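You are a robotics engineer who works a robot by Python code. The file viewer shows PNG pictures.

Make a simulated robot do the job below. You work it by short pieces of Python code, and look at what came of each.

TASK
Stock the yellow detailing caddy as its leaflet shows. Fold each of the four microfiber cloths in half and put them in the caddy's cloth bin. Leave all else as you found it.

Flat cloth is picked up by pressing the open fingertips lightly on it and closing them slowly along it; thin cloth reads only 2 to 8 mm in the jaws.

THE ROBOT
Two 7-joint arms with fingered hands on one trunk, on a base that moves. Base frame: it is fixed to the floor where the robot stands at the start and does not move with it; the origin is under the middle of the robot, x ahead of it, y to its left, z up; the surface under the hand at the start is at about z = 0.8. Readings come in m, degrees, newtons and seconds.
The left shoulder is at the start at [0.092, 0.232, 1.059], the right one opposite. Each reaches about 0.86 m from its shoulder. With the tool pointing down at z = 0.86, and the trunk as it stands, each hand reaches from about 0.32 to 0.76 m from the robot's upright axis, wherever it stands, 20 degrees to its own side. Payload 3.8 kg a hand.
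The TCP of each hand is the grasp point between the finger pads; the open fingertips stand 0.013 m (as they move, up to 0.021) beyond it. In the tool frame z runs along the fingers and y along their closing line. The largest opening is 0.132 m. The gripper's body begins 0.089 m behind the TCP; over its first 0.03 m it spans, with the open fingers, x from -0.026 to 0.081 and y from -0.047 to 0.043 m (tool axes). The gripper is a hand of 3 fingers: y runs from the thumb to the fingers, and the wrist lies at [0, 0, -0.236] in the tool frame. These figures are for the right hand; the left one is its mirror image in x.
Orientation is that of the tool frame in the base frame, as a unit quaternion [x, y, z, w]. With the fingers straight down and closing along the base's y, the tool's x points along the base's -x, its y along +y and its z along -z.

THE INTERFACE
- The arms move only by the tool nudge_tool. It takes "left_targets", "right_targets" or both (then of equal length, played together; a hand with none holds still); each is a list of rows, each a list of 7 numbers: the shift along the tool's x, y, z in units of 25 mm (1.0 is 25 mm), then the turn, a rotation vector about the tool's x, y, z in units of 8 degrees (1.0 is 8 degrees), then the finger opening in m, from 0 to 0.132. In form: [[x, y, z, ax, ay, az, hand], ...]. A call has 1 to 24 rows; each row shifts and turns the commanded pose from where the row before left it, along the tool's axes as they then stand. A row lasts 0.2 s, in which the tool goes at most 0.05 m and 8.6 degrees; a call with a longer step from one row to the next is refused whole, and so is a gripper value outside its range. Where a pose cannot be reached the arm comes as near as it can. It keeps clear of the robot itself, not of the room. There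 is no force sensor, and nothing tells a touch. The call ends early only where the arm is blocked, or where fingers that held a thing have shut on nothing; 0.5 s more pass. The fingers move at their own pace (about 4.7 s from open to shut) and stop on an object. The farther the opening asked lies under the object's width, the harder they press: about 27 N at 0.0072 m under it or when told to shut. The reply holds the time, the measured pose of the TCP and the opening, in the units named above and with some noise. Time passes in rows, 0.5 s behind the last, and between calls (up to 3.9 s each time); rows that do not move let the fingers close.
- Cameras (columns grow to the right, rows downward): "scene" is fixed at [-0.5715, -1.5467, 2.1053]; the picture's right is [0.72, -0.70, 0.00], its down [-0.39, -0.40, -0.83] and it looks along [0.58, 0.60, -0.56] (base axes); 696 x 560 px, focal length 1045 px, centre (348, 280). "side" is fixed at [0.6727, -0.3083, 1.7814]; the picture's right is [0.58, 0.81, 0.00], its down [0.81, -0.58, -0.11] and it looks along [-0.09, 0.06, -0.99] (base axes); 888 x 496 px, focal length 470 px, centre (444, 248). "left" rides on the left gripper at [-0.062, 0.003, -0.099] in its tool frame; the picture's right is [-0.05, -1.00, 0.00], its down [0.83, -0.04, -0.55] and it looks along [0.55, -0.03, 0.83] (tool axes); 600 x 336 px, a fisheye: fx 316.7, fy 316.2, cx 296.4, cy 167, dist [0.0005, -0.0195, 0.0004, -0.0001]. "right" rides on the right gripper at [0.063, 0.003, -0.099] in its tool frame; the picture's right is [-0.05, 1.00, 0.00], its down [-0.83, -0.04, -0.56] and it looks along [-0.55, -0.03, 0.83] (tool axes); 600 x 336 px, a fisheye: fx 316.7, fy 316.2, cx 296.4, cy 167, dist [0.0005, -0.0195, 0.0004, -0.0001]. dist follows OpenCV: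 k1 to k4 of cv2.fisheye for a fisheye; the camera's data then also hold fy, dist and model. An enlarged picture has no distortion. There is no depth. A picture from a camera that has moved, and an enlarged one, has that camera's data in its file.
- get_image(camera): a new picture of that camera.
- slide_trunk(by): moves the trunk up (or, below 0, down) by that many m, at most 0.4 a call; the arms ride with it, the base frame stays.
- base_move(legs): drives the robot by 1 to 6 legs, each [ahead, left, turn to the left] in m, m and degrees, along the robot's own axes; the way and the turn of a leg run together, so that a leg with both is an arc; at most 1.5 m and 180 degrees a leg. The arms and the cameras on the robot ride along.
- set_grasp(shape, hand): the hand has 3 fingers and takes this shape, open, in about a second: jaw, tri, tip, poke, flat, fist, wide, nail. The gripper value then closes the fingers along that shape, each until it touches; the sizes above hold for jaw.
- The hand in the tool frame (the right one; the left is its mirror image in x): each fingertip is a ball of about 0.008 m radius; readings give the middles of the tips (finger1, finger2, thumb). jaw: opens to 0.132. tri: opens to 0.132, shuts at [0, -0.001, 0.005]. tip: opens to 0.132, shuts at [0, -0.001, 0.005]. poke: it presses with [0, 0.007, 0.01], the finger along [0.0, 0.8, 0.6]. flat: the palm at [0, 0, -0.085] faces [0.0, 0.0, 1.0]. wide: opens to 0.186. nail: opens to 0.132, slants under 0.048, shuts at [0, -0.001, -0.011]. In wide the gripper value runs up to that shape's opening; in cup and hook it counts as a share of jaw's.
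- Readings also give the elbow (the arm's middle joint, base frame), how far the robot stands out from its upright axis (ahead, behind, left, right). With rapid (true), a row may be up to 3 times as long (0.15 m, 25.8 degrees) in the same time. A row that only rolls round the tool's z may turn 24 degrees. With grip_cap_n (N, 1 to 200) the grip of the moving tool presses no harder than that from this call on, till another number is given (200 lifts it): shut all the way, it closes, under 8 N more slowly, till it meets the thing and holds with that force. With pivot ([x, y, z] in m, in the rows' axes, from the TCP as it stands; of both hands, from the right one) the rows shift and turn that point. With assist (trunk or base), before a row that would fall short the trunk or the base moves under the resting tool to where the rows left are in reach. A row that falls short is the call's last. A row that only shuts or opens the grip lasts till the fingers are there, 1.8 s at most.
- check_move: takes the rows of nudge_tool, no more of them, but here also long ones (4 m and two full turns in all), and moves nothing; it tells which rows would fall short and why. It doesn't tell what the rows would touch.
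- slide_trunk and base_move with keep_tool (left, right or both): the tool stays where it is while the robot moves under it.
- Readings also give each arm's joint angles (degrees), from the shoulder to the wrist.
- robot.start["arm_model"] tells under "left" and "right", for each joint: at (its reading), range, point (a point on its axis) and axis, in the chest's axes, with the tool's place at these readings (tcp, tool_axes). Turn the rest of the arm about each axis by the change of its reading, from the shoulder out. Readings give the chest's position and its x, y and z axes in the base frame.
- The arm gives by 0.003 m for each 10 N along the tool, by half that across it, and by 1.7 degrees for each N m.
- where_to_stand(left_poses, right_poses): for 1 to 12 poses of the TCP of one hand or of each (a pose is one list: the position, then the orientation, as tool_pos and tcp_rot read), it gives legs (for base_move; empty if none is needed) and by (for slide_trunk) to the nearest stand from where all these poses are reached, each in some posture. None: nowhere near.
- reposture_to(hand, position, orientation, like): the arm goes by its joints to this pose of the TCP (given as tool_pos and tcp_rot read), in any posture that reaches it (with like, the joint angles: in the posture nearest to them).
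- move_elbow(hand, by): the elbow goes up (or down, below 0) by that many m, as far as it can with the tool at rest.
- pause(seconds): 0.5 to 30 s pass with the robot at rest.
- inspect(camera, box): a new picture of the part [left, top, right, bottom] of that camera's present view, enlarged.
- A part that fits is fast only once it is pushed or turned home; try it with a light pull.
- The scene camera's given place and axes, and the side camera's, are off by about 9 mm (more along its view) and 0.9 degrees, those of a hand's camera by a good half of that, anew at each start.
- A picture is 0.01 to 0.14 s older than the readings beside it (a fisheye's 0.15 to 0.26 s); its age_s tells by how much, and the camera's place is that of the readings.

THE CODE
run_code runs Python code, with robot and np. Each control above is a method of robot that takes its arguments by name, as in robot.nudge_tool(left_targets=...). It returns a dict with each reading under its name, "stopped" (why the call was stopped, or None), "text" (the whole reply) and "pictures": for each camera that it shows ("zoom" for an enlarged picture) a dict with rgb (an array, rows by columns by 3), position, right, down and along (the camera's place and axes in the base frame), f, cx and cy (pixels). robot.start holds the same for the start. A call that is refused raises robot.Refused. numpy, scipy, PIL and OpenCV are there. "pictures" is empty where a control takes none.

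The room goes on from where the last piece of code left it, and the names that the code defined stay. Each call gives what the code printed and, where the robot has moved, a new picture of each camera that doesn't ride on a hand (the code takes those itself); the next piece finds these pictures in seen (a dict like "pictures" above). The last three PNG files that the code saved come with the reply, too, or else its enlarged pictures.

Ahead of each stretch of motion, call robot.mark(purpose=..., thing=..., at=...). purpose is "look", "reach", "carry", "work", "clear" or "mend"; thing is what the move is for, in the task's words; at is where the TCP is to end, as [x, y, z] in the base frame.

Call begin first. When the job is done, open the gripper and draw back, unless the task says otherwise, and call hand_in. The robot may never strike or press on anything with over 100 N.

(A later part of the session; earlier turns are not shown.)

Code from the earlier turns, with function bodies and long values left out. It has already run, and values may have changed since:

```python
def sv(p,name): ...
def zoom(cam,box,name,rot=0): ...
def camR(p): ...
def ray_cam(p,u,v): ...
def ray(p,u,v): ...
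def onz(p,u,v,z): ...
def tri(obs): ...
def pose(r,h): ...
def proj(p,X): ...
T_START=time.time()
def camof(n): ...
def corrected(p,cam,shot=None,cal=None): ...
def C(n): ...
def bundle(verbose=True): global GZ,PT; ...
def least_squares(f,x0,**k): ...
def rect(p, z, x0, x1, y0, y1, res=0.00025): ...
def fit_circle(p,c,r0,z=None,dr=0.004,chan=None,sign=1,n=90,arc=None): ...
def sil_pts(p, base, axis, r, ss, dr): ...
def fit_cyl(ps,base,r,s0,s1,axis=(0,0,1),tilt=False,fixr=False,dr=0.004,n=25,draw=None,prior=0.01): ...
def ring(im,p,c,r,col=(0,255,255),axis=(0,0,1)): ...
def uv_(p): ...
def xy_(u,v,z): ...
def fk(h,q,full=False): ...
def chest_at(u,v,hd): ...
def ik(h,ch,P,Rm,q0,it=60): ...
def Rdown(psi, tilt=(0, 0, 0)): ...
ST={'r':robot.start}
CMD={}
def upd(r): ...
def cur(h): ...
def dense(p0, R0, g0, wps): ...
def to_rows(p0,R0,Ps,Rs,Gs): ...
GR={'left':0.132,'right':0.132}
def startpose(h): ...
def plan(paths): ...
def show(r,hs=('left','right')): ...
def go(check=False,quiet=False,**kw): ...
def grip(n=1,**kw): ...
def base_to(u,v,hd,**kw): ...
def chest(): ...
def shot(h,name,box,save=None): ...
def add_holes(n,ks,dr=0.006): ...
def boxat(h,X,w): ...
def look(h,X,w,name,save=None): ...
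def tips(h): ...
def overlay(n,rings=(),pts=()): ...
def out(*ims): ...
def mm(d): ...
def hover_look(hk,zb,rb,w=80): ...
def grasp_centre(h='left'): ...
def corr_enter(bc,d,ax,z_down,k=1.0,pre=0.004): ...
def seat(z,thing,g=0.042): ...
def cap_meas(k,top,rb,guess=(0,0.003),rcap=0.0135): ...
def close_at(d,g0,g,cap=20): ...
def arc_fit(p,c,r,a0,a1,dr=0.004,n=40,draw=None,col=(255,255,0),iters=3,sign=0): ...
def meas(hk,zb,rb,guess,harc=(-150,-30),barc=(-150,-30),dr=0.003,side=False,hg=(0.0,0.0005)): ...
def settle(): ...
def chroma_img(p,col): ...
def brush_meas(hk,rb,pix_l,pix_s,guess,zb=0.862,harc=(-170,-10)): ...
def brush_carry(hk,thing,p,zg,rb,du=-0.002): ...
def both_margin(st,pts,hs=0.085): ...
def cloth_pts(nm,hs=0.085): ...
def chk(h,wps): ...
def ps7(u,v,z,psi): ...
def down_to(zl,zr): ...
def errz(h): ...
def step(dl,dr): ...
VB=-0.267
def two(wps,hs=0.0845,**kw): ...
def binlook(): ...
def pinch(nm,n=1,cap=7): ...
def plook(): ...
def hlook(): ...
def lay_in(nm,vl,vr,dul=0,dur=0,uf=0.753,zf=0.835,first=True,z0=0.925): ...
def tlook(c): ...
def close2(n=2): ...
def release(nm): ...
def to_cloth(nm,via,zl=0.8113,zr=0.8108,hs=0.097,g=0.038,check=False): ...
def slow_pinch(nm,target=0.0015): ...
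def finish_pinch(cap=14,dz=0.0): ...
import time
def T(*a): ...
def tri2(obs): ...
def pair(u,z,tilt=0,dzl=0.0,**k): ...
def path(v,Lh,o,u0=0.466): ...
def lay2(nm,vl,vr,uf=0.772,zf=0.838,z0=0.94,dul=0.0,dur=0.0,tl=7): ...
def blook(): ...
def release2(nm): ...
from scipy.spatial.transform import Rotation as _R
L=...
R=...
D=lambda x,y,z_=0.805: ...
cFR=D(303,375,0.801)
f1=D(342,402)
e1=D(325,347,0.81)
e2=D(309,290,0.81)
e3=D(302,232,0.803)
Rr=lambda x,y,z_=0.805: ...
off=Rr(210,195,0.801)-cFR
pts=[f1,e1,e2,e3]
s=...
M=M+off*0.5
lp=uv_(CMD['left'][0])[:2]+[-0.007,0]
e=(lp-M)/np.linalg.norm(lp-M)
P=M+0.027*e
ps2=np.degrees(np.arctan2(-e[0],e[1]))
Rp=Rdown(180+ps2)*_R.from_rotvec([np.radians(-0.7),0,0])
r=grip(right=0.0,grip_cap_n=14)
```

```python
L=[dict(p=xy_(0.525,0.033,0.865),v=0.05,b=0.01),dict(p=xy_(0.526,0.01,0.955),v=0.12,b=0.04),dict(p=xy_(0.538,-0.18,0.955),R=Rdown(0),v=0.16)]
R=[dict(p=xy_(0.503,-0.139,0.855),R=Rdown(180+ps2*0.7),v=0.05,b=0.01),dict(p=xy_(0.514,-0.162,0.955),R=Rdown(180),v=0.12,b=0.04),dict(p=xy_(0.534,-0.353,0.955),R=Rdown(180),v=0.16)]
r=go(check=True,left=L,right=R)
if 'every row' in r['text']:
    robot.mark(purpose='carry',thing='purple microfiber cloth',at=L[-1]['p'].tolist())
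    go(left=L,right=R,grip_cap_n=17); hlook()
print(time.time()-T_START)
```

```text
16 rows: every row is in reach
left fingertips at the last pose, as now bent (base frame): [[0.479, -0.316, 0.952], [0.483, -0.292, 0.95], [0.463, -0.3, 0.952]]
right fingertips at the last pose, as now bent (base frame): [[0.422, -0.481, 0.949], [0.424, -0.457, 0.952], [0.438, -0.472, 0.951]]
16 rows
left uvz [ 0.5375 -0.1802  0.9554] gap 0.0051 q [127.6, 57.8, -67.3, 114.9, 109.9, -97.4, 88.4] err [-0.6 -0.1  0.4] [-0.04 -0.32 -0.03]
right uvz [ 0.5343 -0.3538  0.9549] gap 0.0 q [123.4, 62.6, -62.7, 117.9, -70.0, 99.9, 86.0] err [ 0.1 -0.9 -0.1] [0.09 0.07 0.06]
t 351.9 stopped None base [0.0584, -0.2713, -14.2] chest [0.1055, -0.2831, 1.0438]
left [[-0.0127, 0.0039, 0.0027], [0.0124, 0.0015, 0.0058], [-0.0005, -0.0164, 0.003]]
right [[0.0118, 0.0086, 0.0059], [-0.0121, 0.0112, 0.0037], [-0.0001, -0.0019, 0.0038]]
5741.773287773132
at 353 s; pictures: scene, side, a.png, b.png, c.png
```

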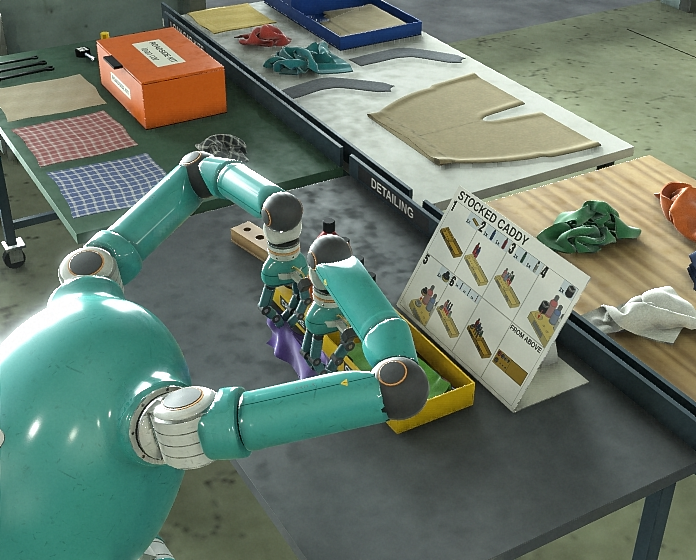

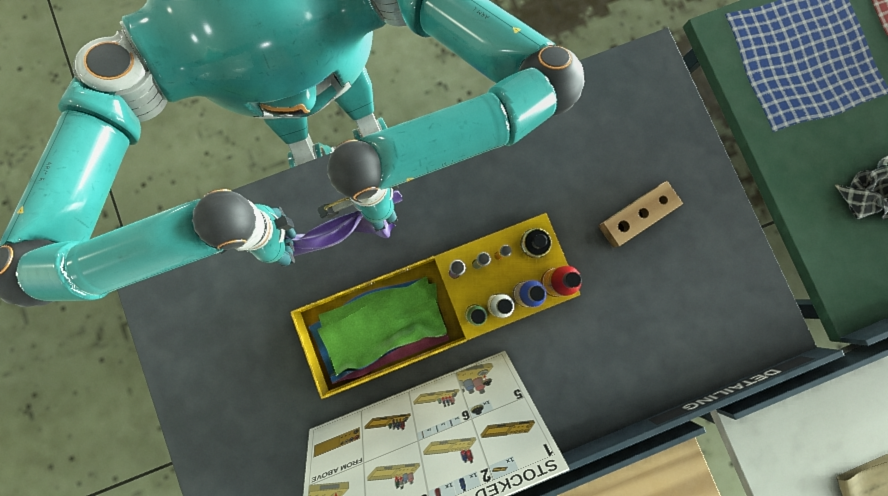

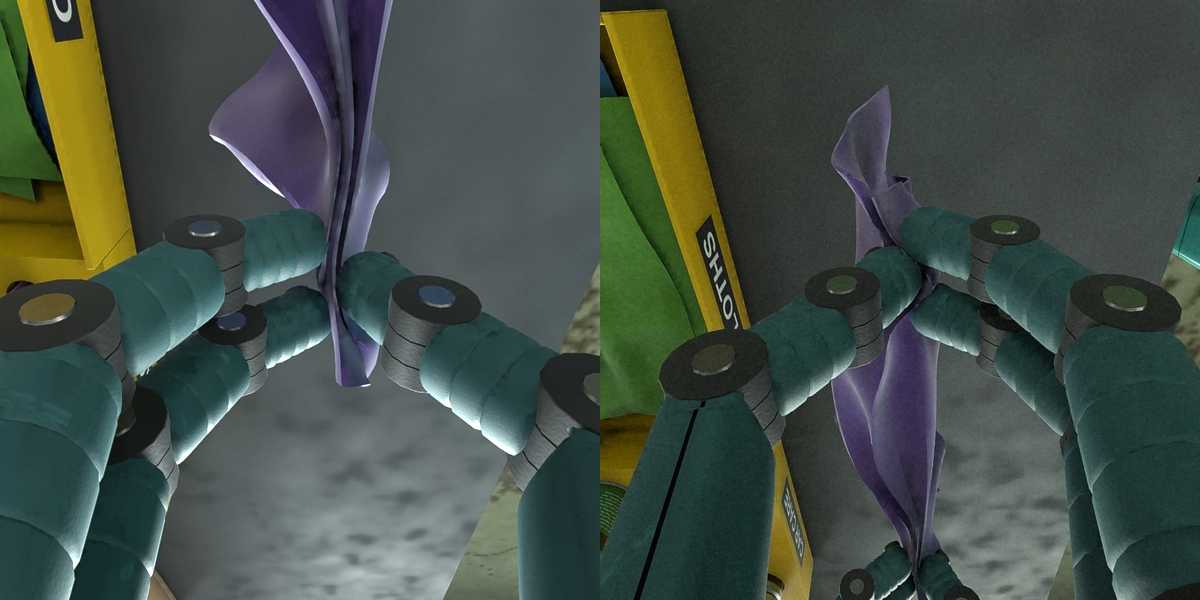

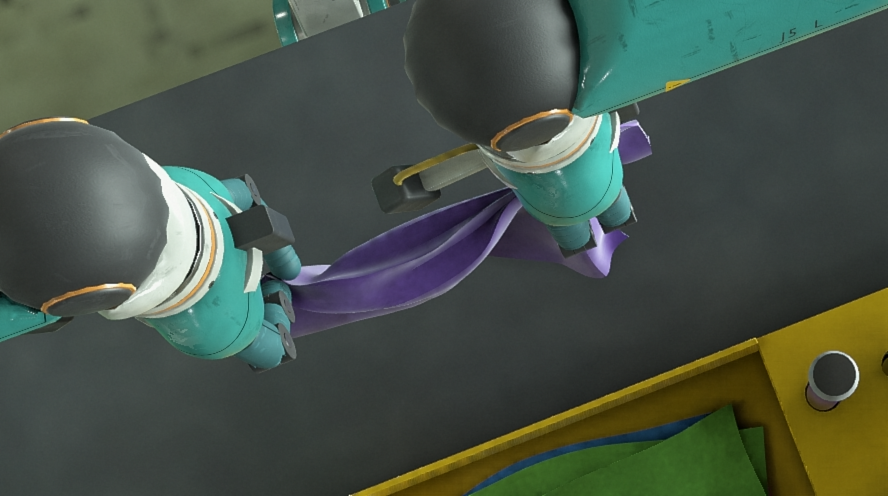

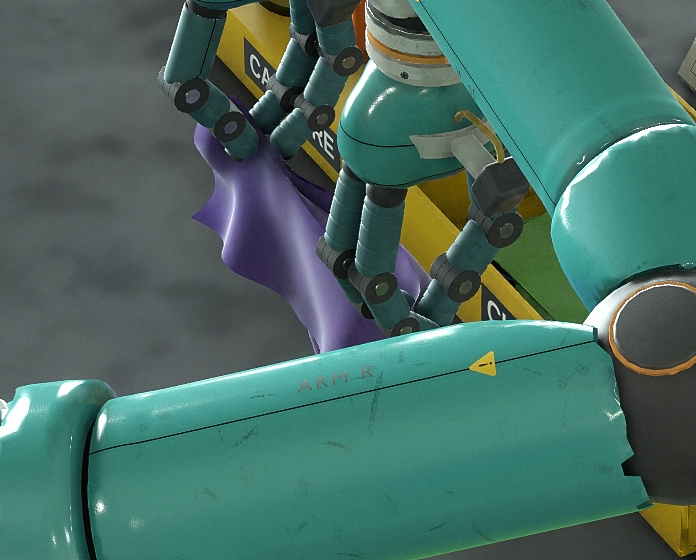

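```python
lay2('purple',-0.180,-0.353,uf=0.768,zf=0.842,z0=0.94,dul=-0.003,dur=0.004)
```

```text
18 rows: every row is in reach
left fingertips at the last pose, as now bent (base frame): [[0.7, -0.371, 0.839], [0.703, -0.347, 0.837], [0.684, -0.354, 0.837]]
right fingertips at the last pose, as now bent (base frame): [[0.654, -0.538, 0.835], [0.657, -0.514, 0.837], [0.667, -0.529, 0.838]]
18 rows
left uvz [ 0.7641 -0.1803  0.842 ] gap 0.0051 q [117.8, 41.7, -75.5, 69.0, 88.1, -87.1, 53.7] err [-0.9 -0.1  0. ] [ 0.09  0.45 -0.05]
right uvz [ 0.7715 -0.3534  0.8413] gap 0.0 q [115.1, 44.5, -71.8, 69.3, -94.1, 88.4, 49.7] err [-0.6 -0.2 -0.7] [0.2  0.12 0.21]
t 356.8 stopped None base [0.0584, -0.2713, -14.2] chest [0.1054, -0.2831, 1.0435]
5782.117290496826
at 357 s; pictures: scene, side, a.png, b.png, c.png
```

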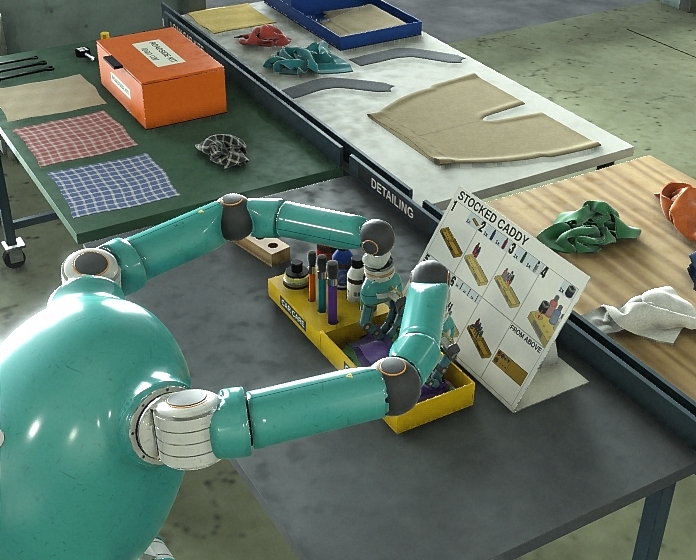

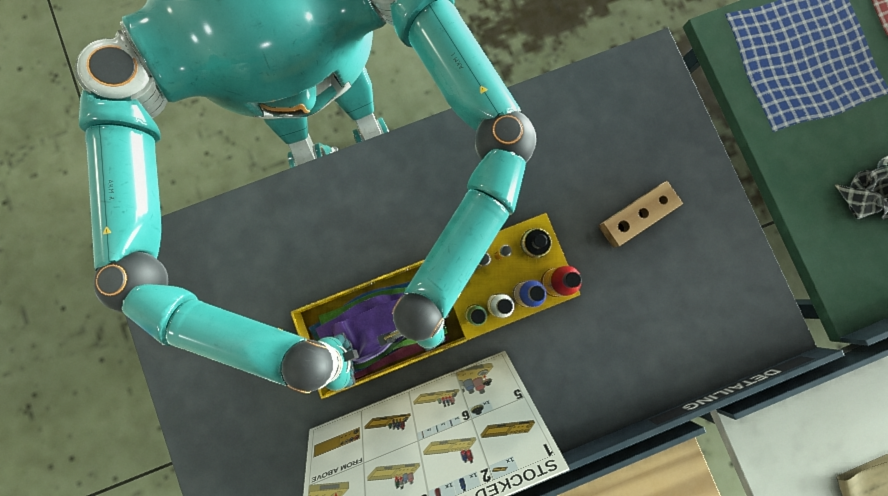

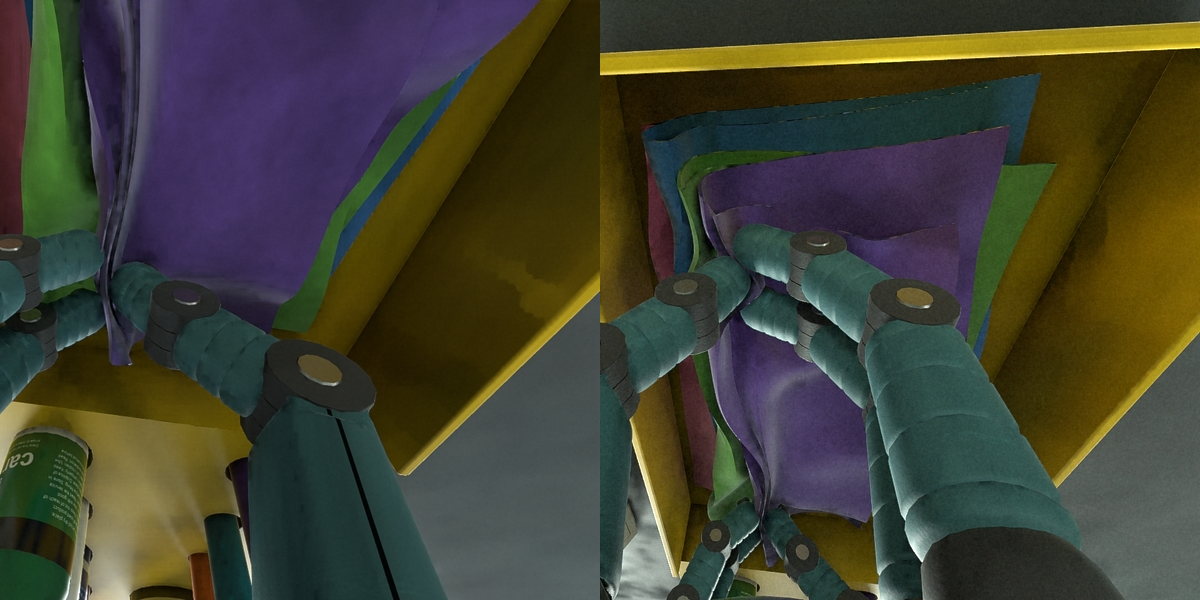

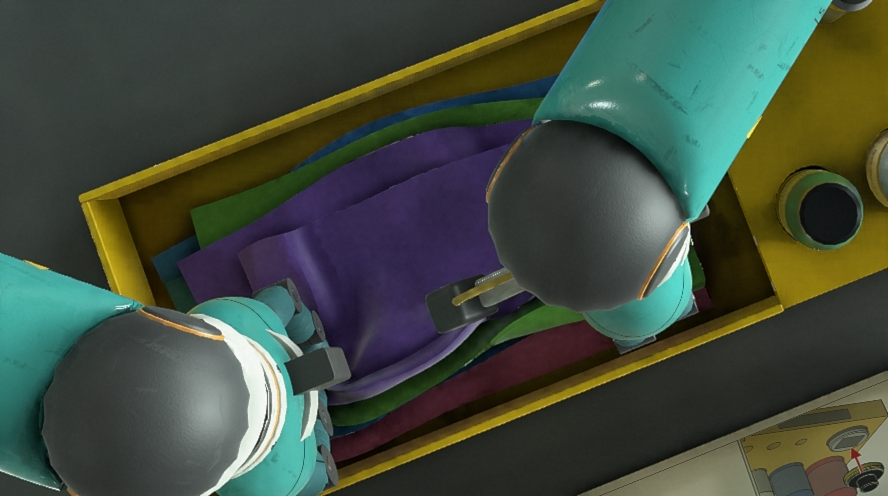

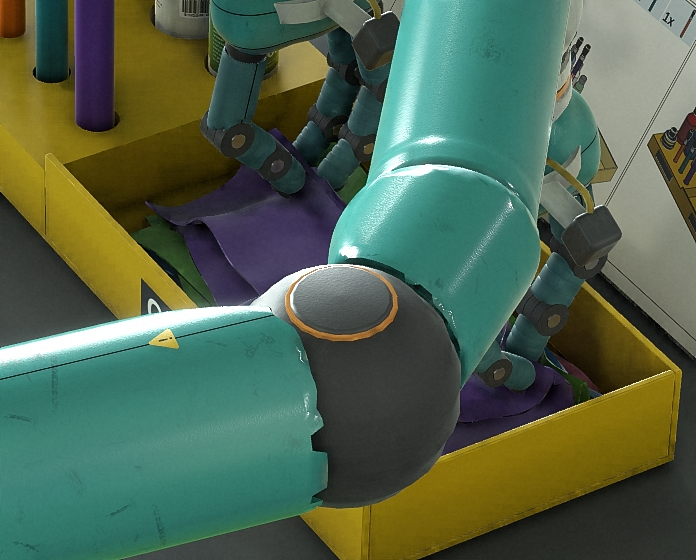

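```python
release2('purple')
```

```text
left uvz [ 0.7642 -0.1799  0.8418] gap 0.0157 q [117.8, 41.8, -75.5, 69.1, 88.1, -87.0, 53.7] err [-0.7  0.2 -0.2] [0.07 0.3  0.04]
right uvz [ 0.7716 -0.3535  0.8413] gap 0.0163 q [115.0, 44.5, -71.8, 69.4, -94.1, 88.4, 49.8] err [-0.6 -0.4 -0.7] [0.2  0.12 0.21]
t 357.8 stopped None base [0.0584, -0.2713, -14.2] chest [0.1055, -0.2832, 1.0435]
6 rows
left uvz [ 0.7494 -0.18    0.9052] gap 0.0346 q [123.5, 44.5, -74.3, 72.3, 92.1, -92.2, 55.6] err [-0.6  0.1  0.2] [-0.04  0.07  0.04]
right uvz [ 0.7571 -0.3541  0.9047] gap 0.0352 q [120.1, 47.0, -69.5, 72.2, -90.9, 94.5, 51.5] err [-0.2 -1.1 -0.3] [0.28 0.03 0.06]
t 359.5 stopped None base [0.0584, -0.2713, -14.2] chest [0.1053, -0.2829, 1.0426]
5807.437224626541
at 359 s; pictures: scene, side, a.png, b.png, c.png
```

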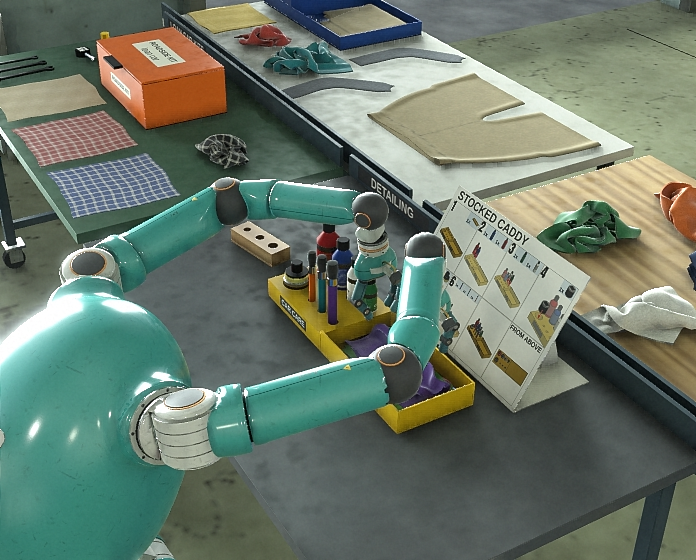

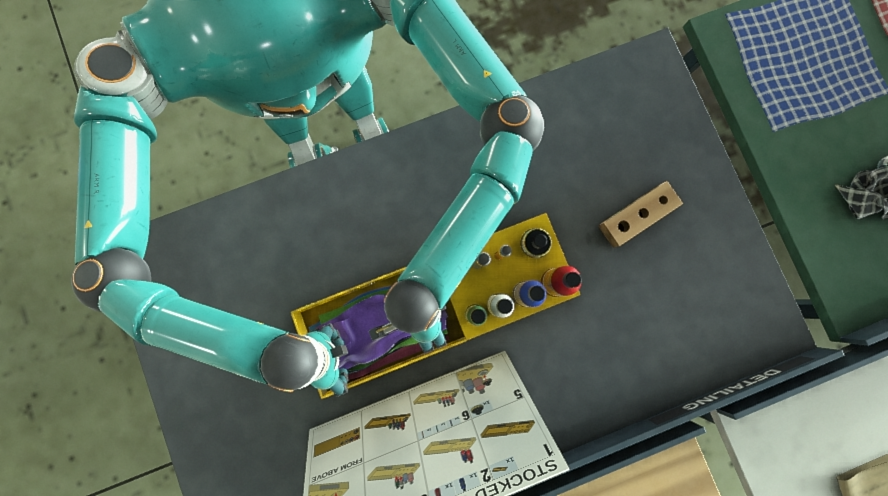

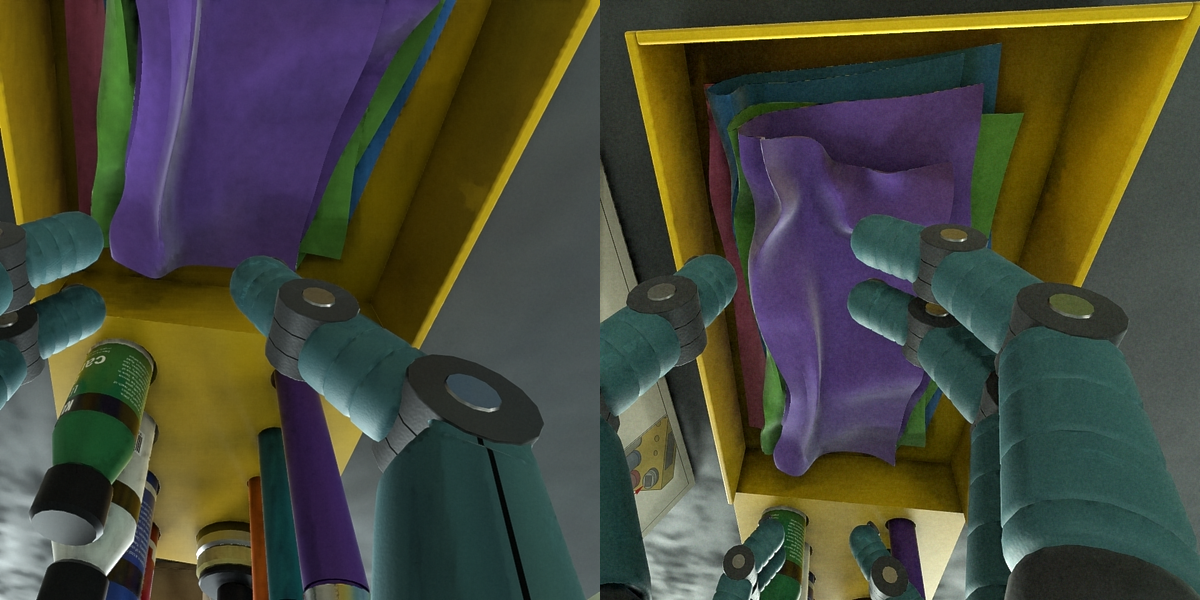

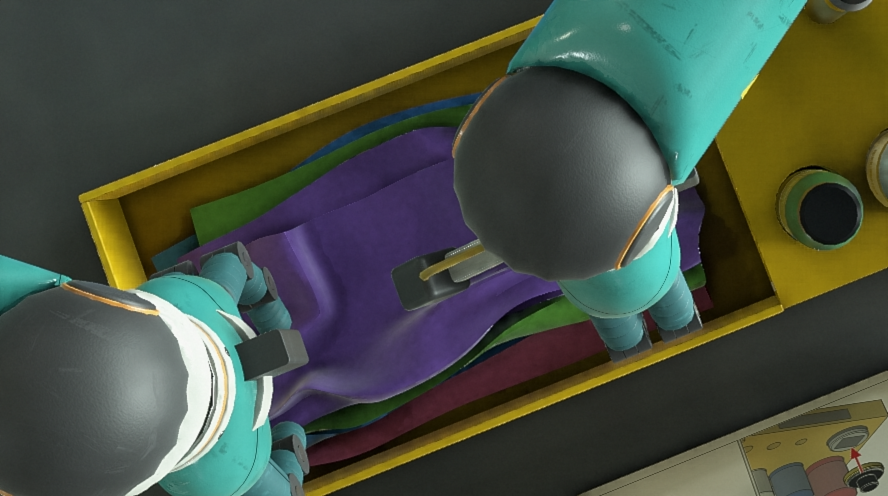

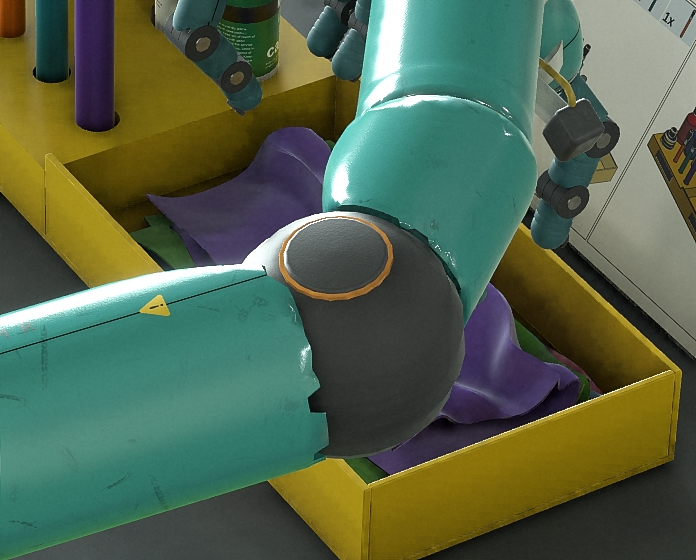

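```python
look('right',xy_(0.715,-0.35,0.825),100,'rb'); look('side',xy_(0.71,-0.34,0.825),30,'db'); look('scene',xy_(0.72,-0.36,0.825),35,'sb')
for n,p,z_ in [('botR',(383,84),0.815),('topR',(353,166),0.82),('edge mid',(290,172),0.825),('edge',(215,143),0.83),('fold',(140,125),0.825),('topL',(295,465),0.825),('foldL',(178,465),0.835),('fold mid',(152,270),0.83)]: print(n,uv_(onz(C('ra'),*p,z_)))
for n,p,z_ in [('hump a',(295,232),0.835),('hump b',(322,305),0.835),('foot',(345,290),0.822)]: print(n,uv_(onz(C('da'),*p,z_)))
print('topL',tri2([('ra',295,465),('sa',147,196)]),'loopL',tri2([('ra',196,476),('la',158,278),('sa',272,131)]))
out(overlay('rb'),overlay('db'),overlay('sb'))
```

```text
botR [ 0.6864 -0.3955  0.815 ]
topR [ 0.6934 -0.3638  0.82  ]
edge mid [ 0.7212 -0.3629  0.825 ]
edge [ 0.7544 -0.3772  0.83  ]
fold [ 0.7873 -0.3841  0.825 ]
topL [ 0.6952 -0.1448  0.825 ]
foldL [ 0.7817 -0.1483  0.835 ]
fold mid [ 0.7874 -0.3137  0.83  ]
hump a [ 0.6952 -0.3311  0.835 ]
hump b [ 0.7333 -0.3311  0.835 ]
foot [ 0.7307 -0.3206  0.822 ]
topL [ 0.6936 -0.1351  0.8193] loopL [ 0.7635 -0.1421  0.8388]
at 359 s; pictures: a.png, b.png, c.png
```

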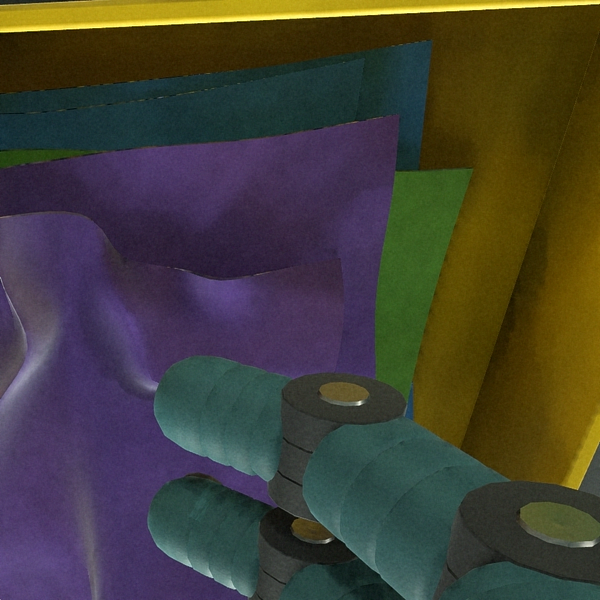

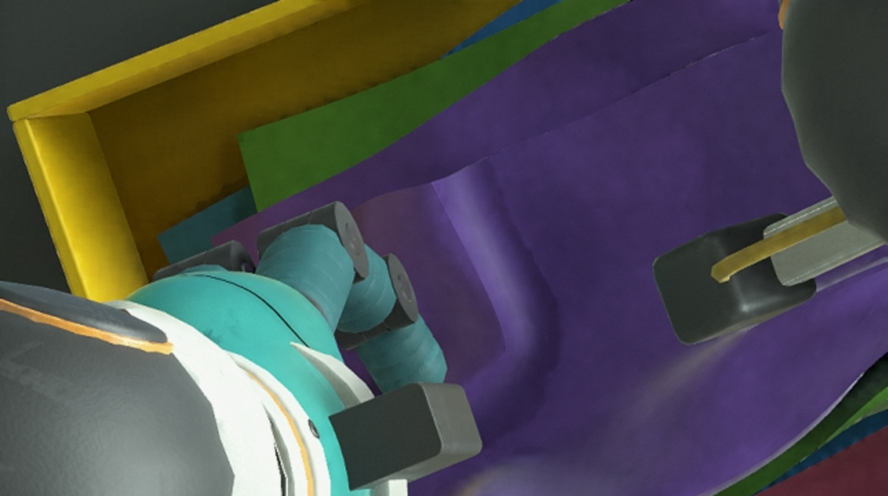

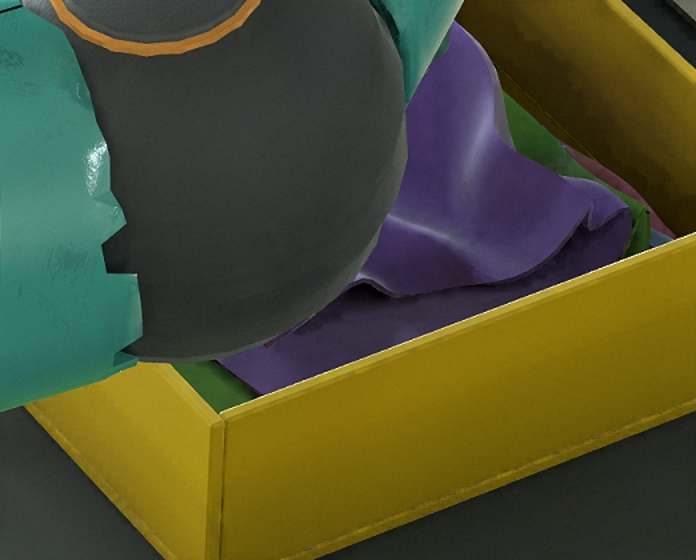

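```python
R=[dict(p=xy_(0.716,-0.322,0.865),R=Rdown(180),g=0.016,v=0.1,b=0.01),dict(p=xy_(0.716,-0.326,0.841),v=0.05,b=0.004),dict(p=xy_(0.715,-0.338,0.833),v=0.035,b=0.004),dict(p=xy_(0.714,-0.353,0.8315),v=0.035,b=0.003),dict(p=xy_(0.722,-0.356,0.905),g=0.035,v=0.1)]
robot.mark(purpose='work',thing='purple microfiber cloth',at=R[-2]['p'].tolist())
go(right=R); blook()
```

```text
16 rows
right uvz [ 0.7219 -0.3563  0.9052] gap 0.0352 q [119.3, 48.0, -69.0, 74.4, -85.4, 98.8, 53.3] err [-0.2 -0.3  0.2] [0.25 0.05 0.06]
t 363.1 stopped None base [0.0584, -0.2713, -14.2] chest [0.105, -0.2827, 1.0457]
5854.989298343658
at 363 s; pictures: scene, side, a.png, b.png, c.png
```

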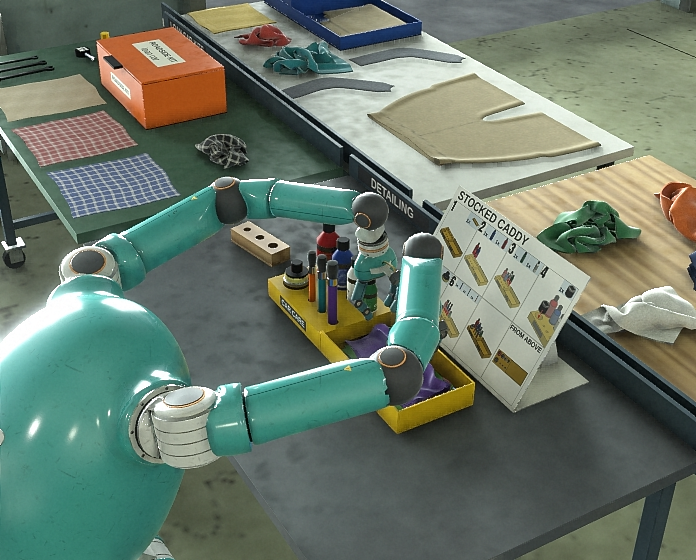

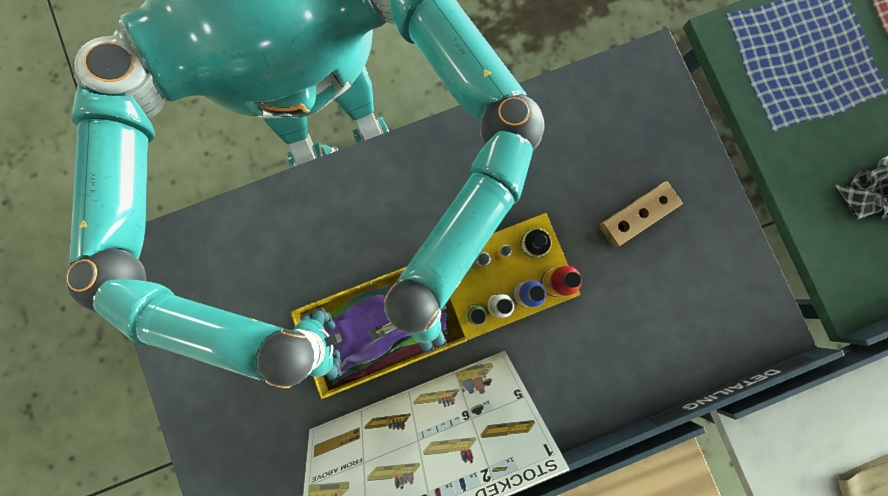

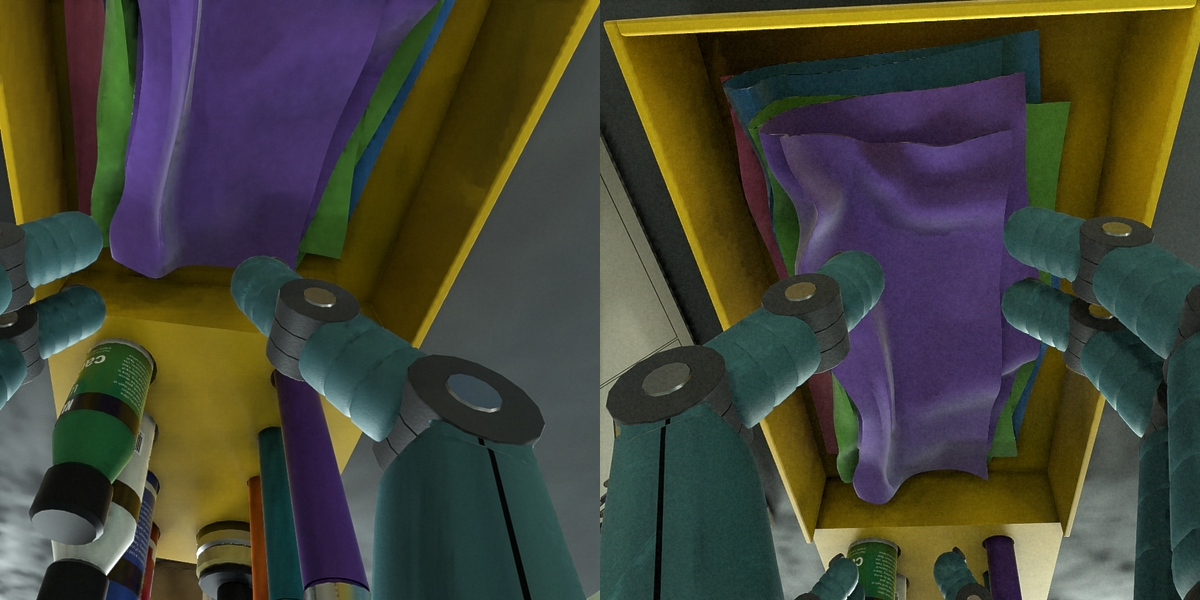

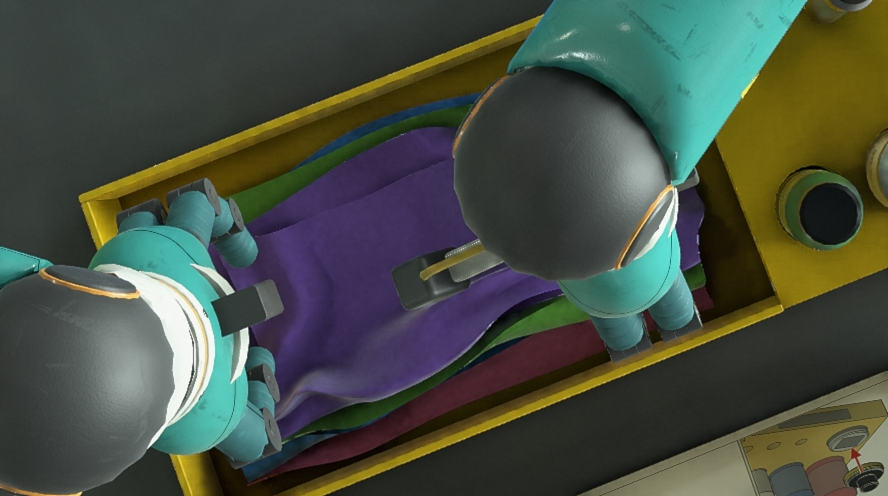

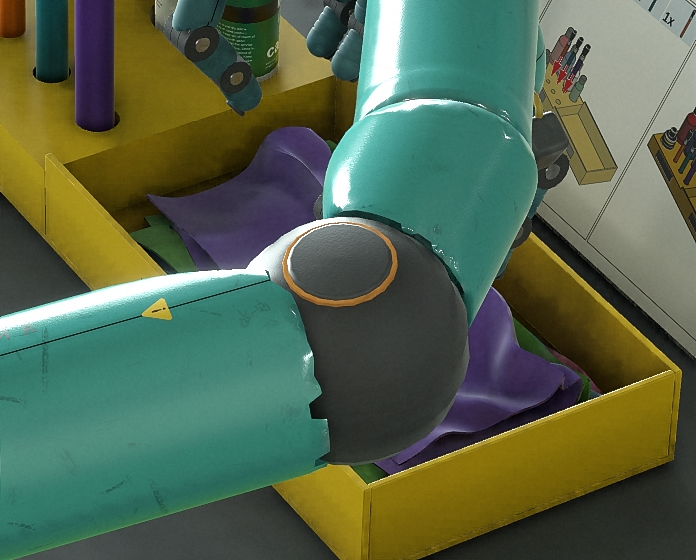

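```python
a=onz(C('ra'),424,72,0.815); b=onz(C('ra'),412,130,0.819); print('mismatch',np.linalg.norm(a-b))
L=[dict(p=xy_(0.70,-0.19,0.945),g=0.04,v=0.15,b=0.03),dict(p=xy_(0.56,-0.18,0.97),g=0.06,v=0.2,b=0.05),dict(p=xy_(0.46,-0.08,0.98),R=Rdown(0,(0,-10,0)),g=0.085,v=0.2)]
R=[dict(p=xy_(0.69,-0.365,0.945),g=0.04,v=0.15,b=0.03),dict(p=xy_(0.56,-0.41,0.97),g=0.06,v=0.2,b=0.05),dict(p=xy_(0.46,-0.47,0.98),R=Rdown(180,(0,-10,0)),g=0.085,v=0.2)]
r=go(check=True,left=L,right=R)
if 'every row' in r['text']:
    robot.mark(purpose='clear',thing='yellow detailing caddy',at=L[-1]['p'].tolist())
    go(left=L,right=R)
look('side',xy_(0.73,VB,0.82),58,'da'); look('side',xy_(0.76,-0.12,0.82),125,'db'); look('scene',xy_(0.76,-0.17,0.87),140,'sa')
out(overlay('da'),overlay('db'),overlay('sa')); print(time.time()-T_START)
```

```text
mismatch 0.021725874082892664
12 rows: every row is in reach
left fingertips at the last pose, as now bent (base frame): [[0.45, -0.206, 0.979], [0.455, -0.182, 0.979], [0.402, -0.181, 0.97]]
right fingertips at the last pose, as now bent (base frame): [[0.308, -0.573, 0.971], [0.314, -0.55, 0.971], [0.359, -0.574, 0.981]]
12 rows
left uvz [ 0.4592 -0.0801  0.9795] gap 0.0842 q [128.3, 81.3, -56.4, 141.1, 116.8, -96.8, 92.9] err [-0.8  0.1 -0.5] [-0.14  0.12 -0.17]
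right uvz [ 0.4598 -0.4702  0.9799] gap 0.0826 q [121.6, 92.5, -51.1, 141.7, -62.3, 97.7, 81.7] err [-0.2 -0.1 -0.1] [-0.16  0.13 -0.01]
t 365.9 stopped None base [0.0584, -0.2713, -14.2] chest [0.1056, -0.2829, 1.0435]
5870.831206560135
at 366 s; pictures: scene, side, a.png, b.png, c.png
```

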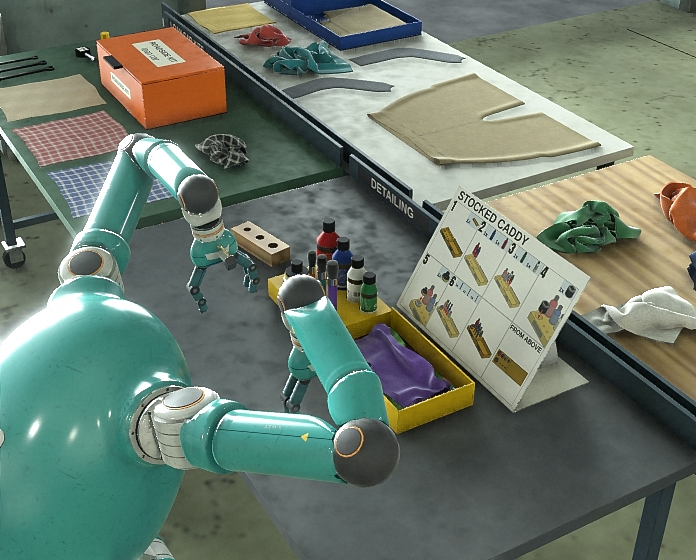

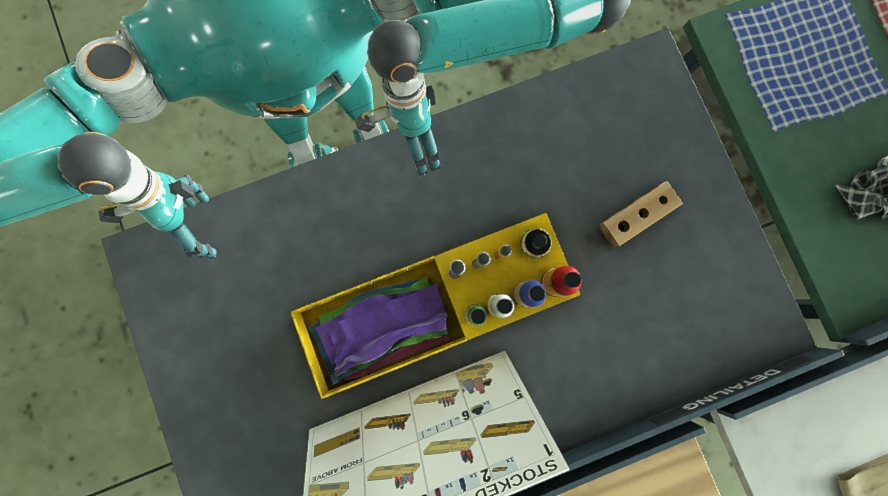

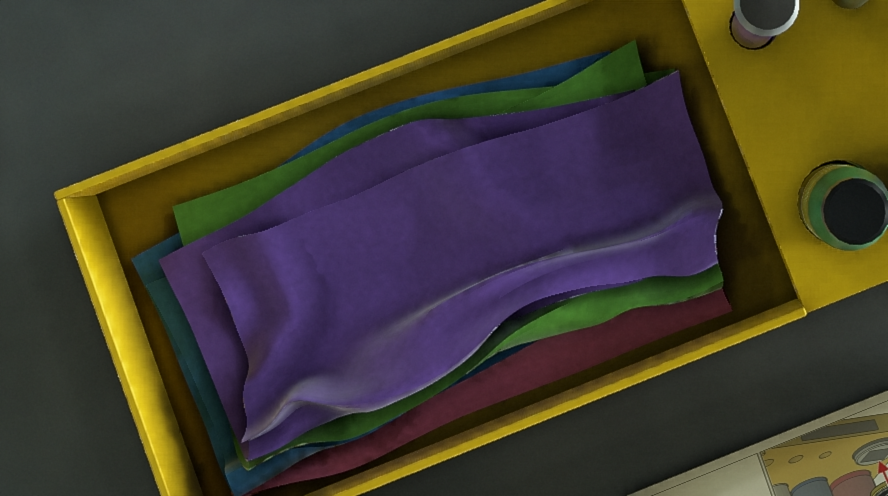

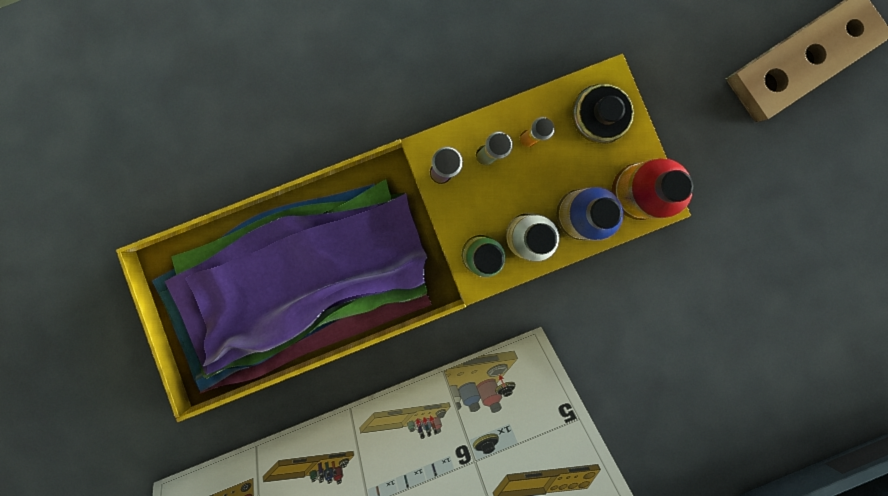

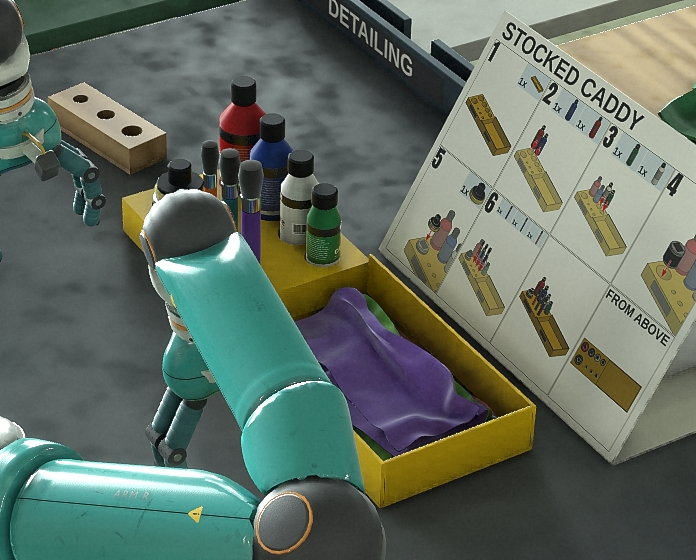

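Request:
hand_in()

```text
Handed in.
```

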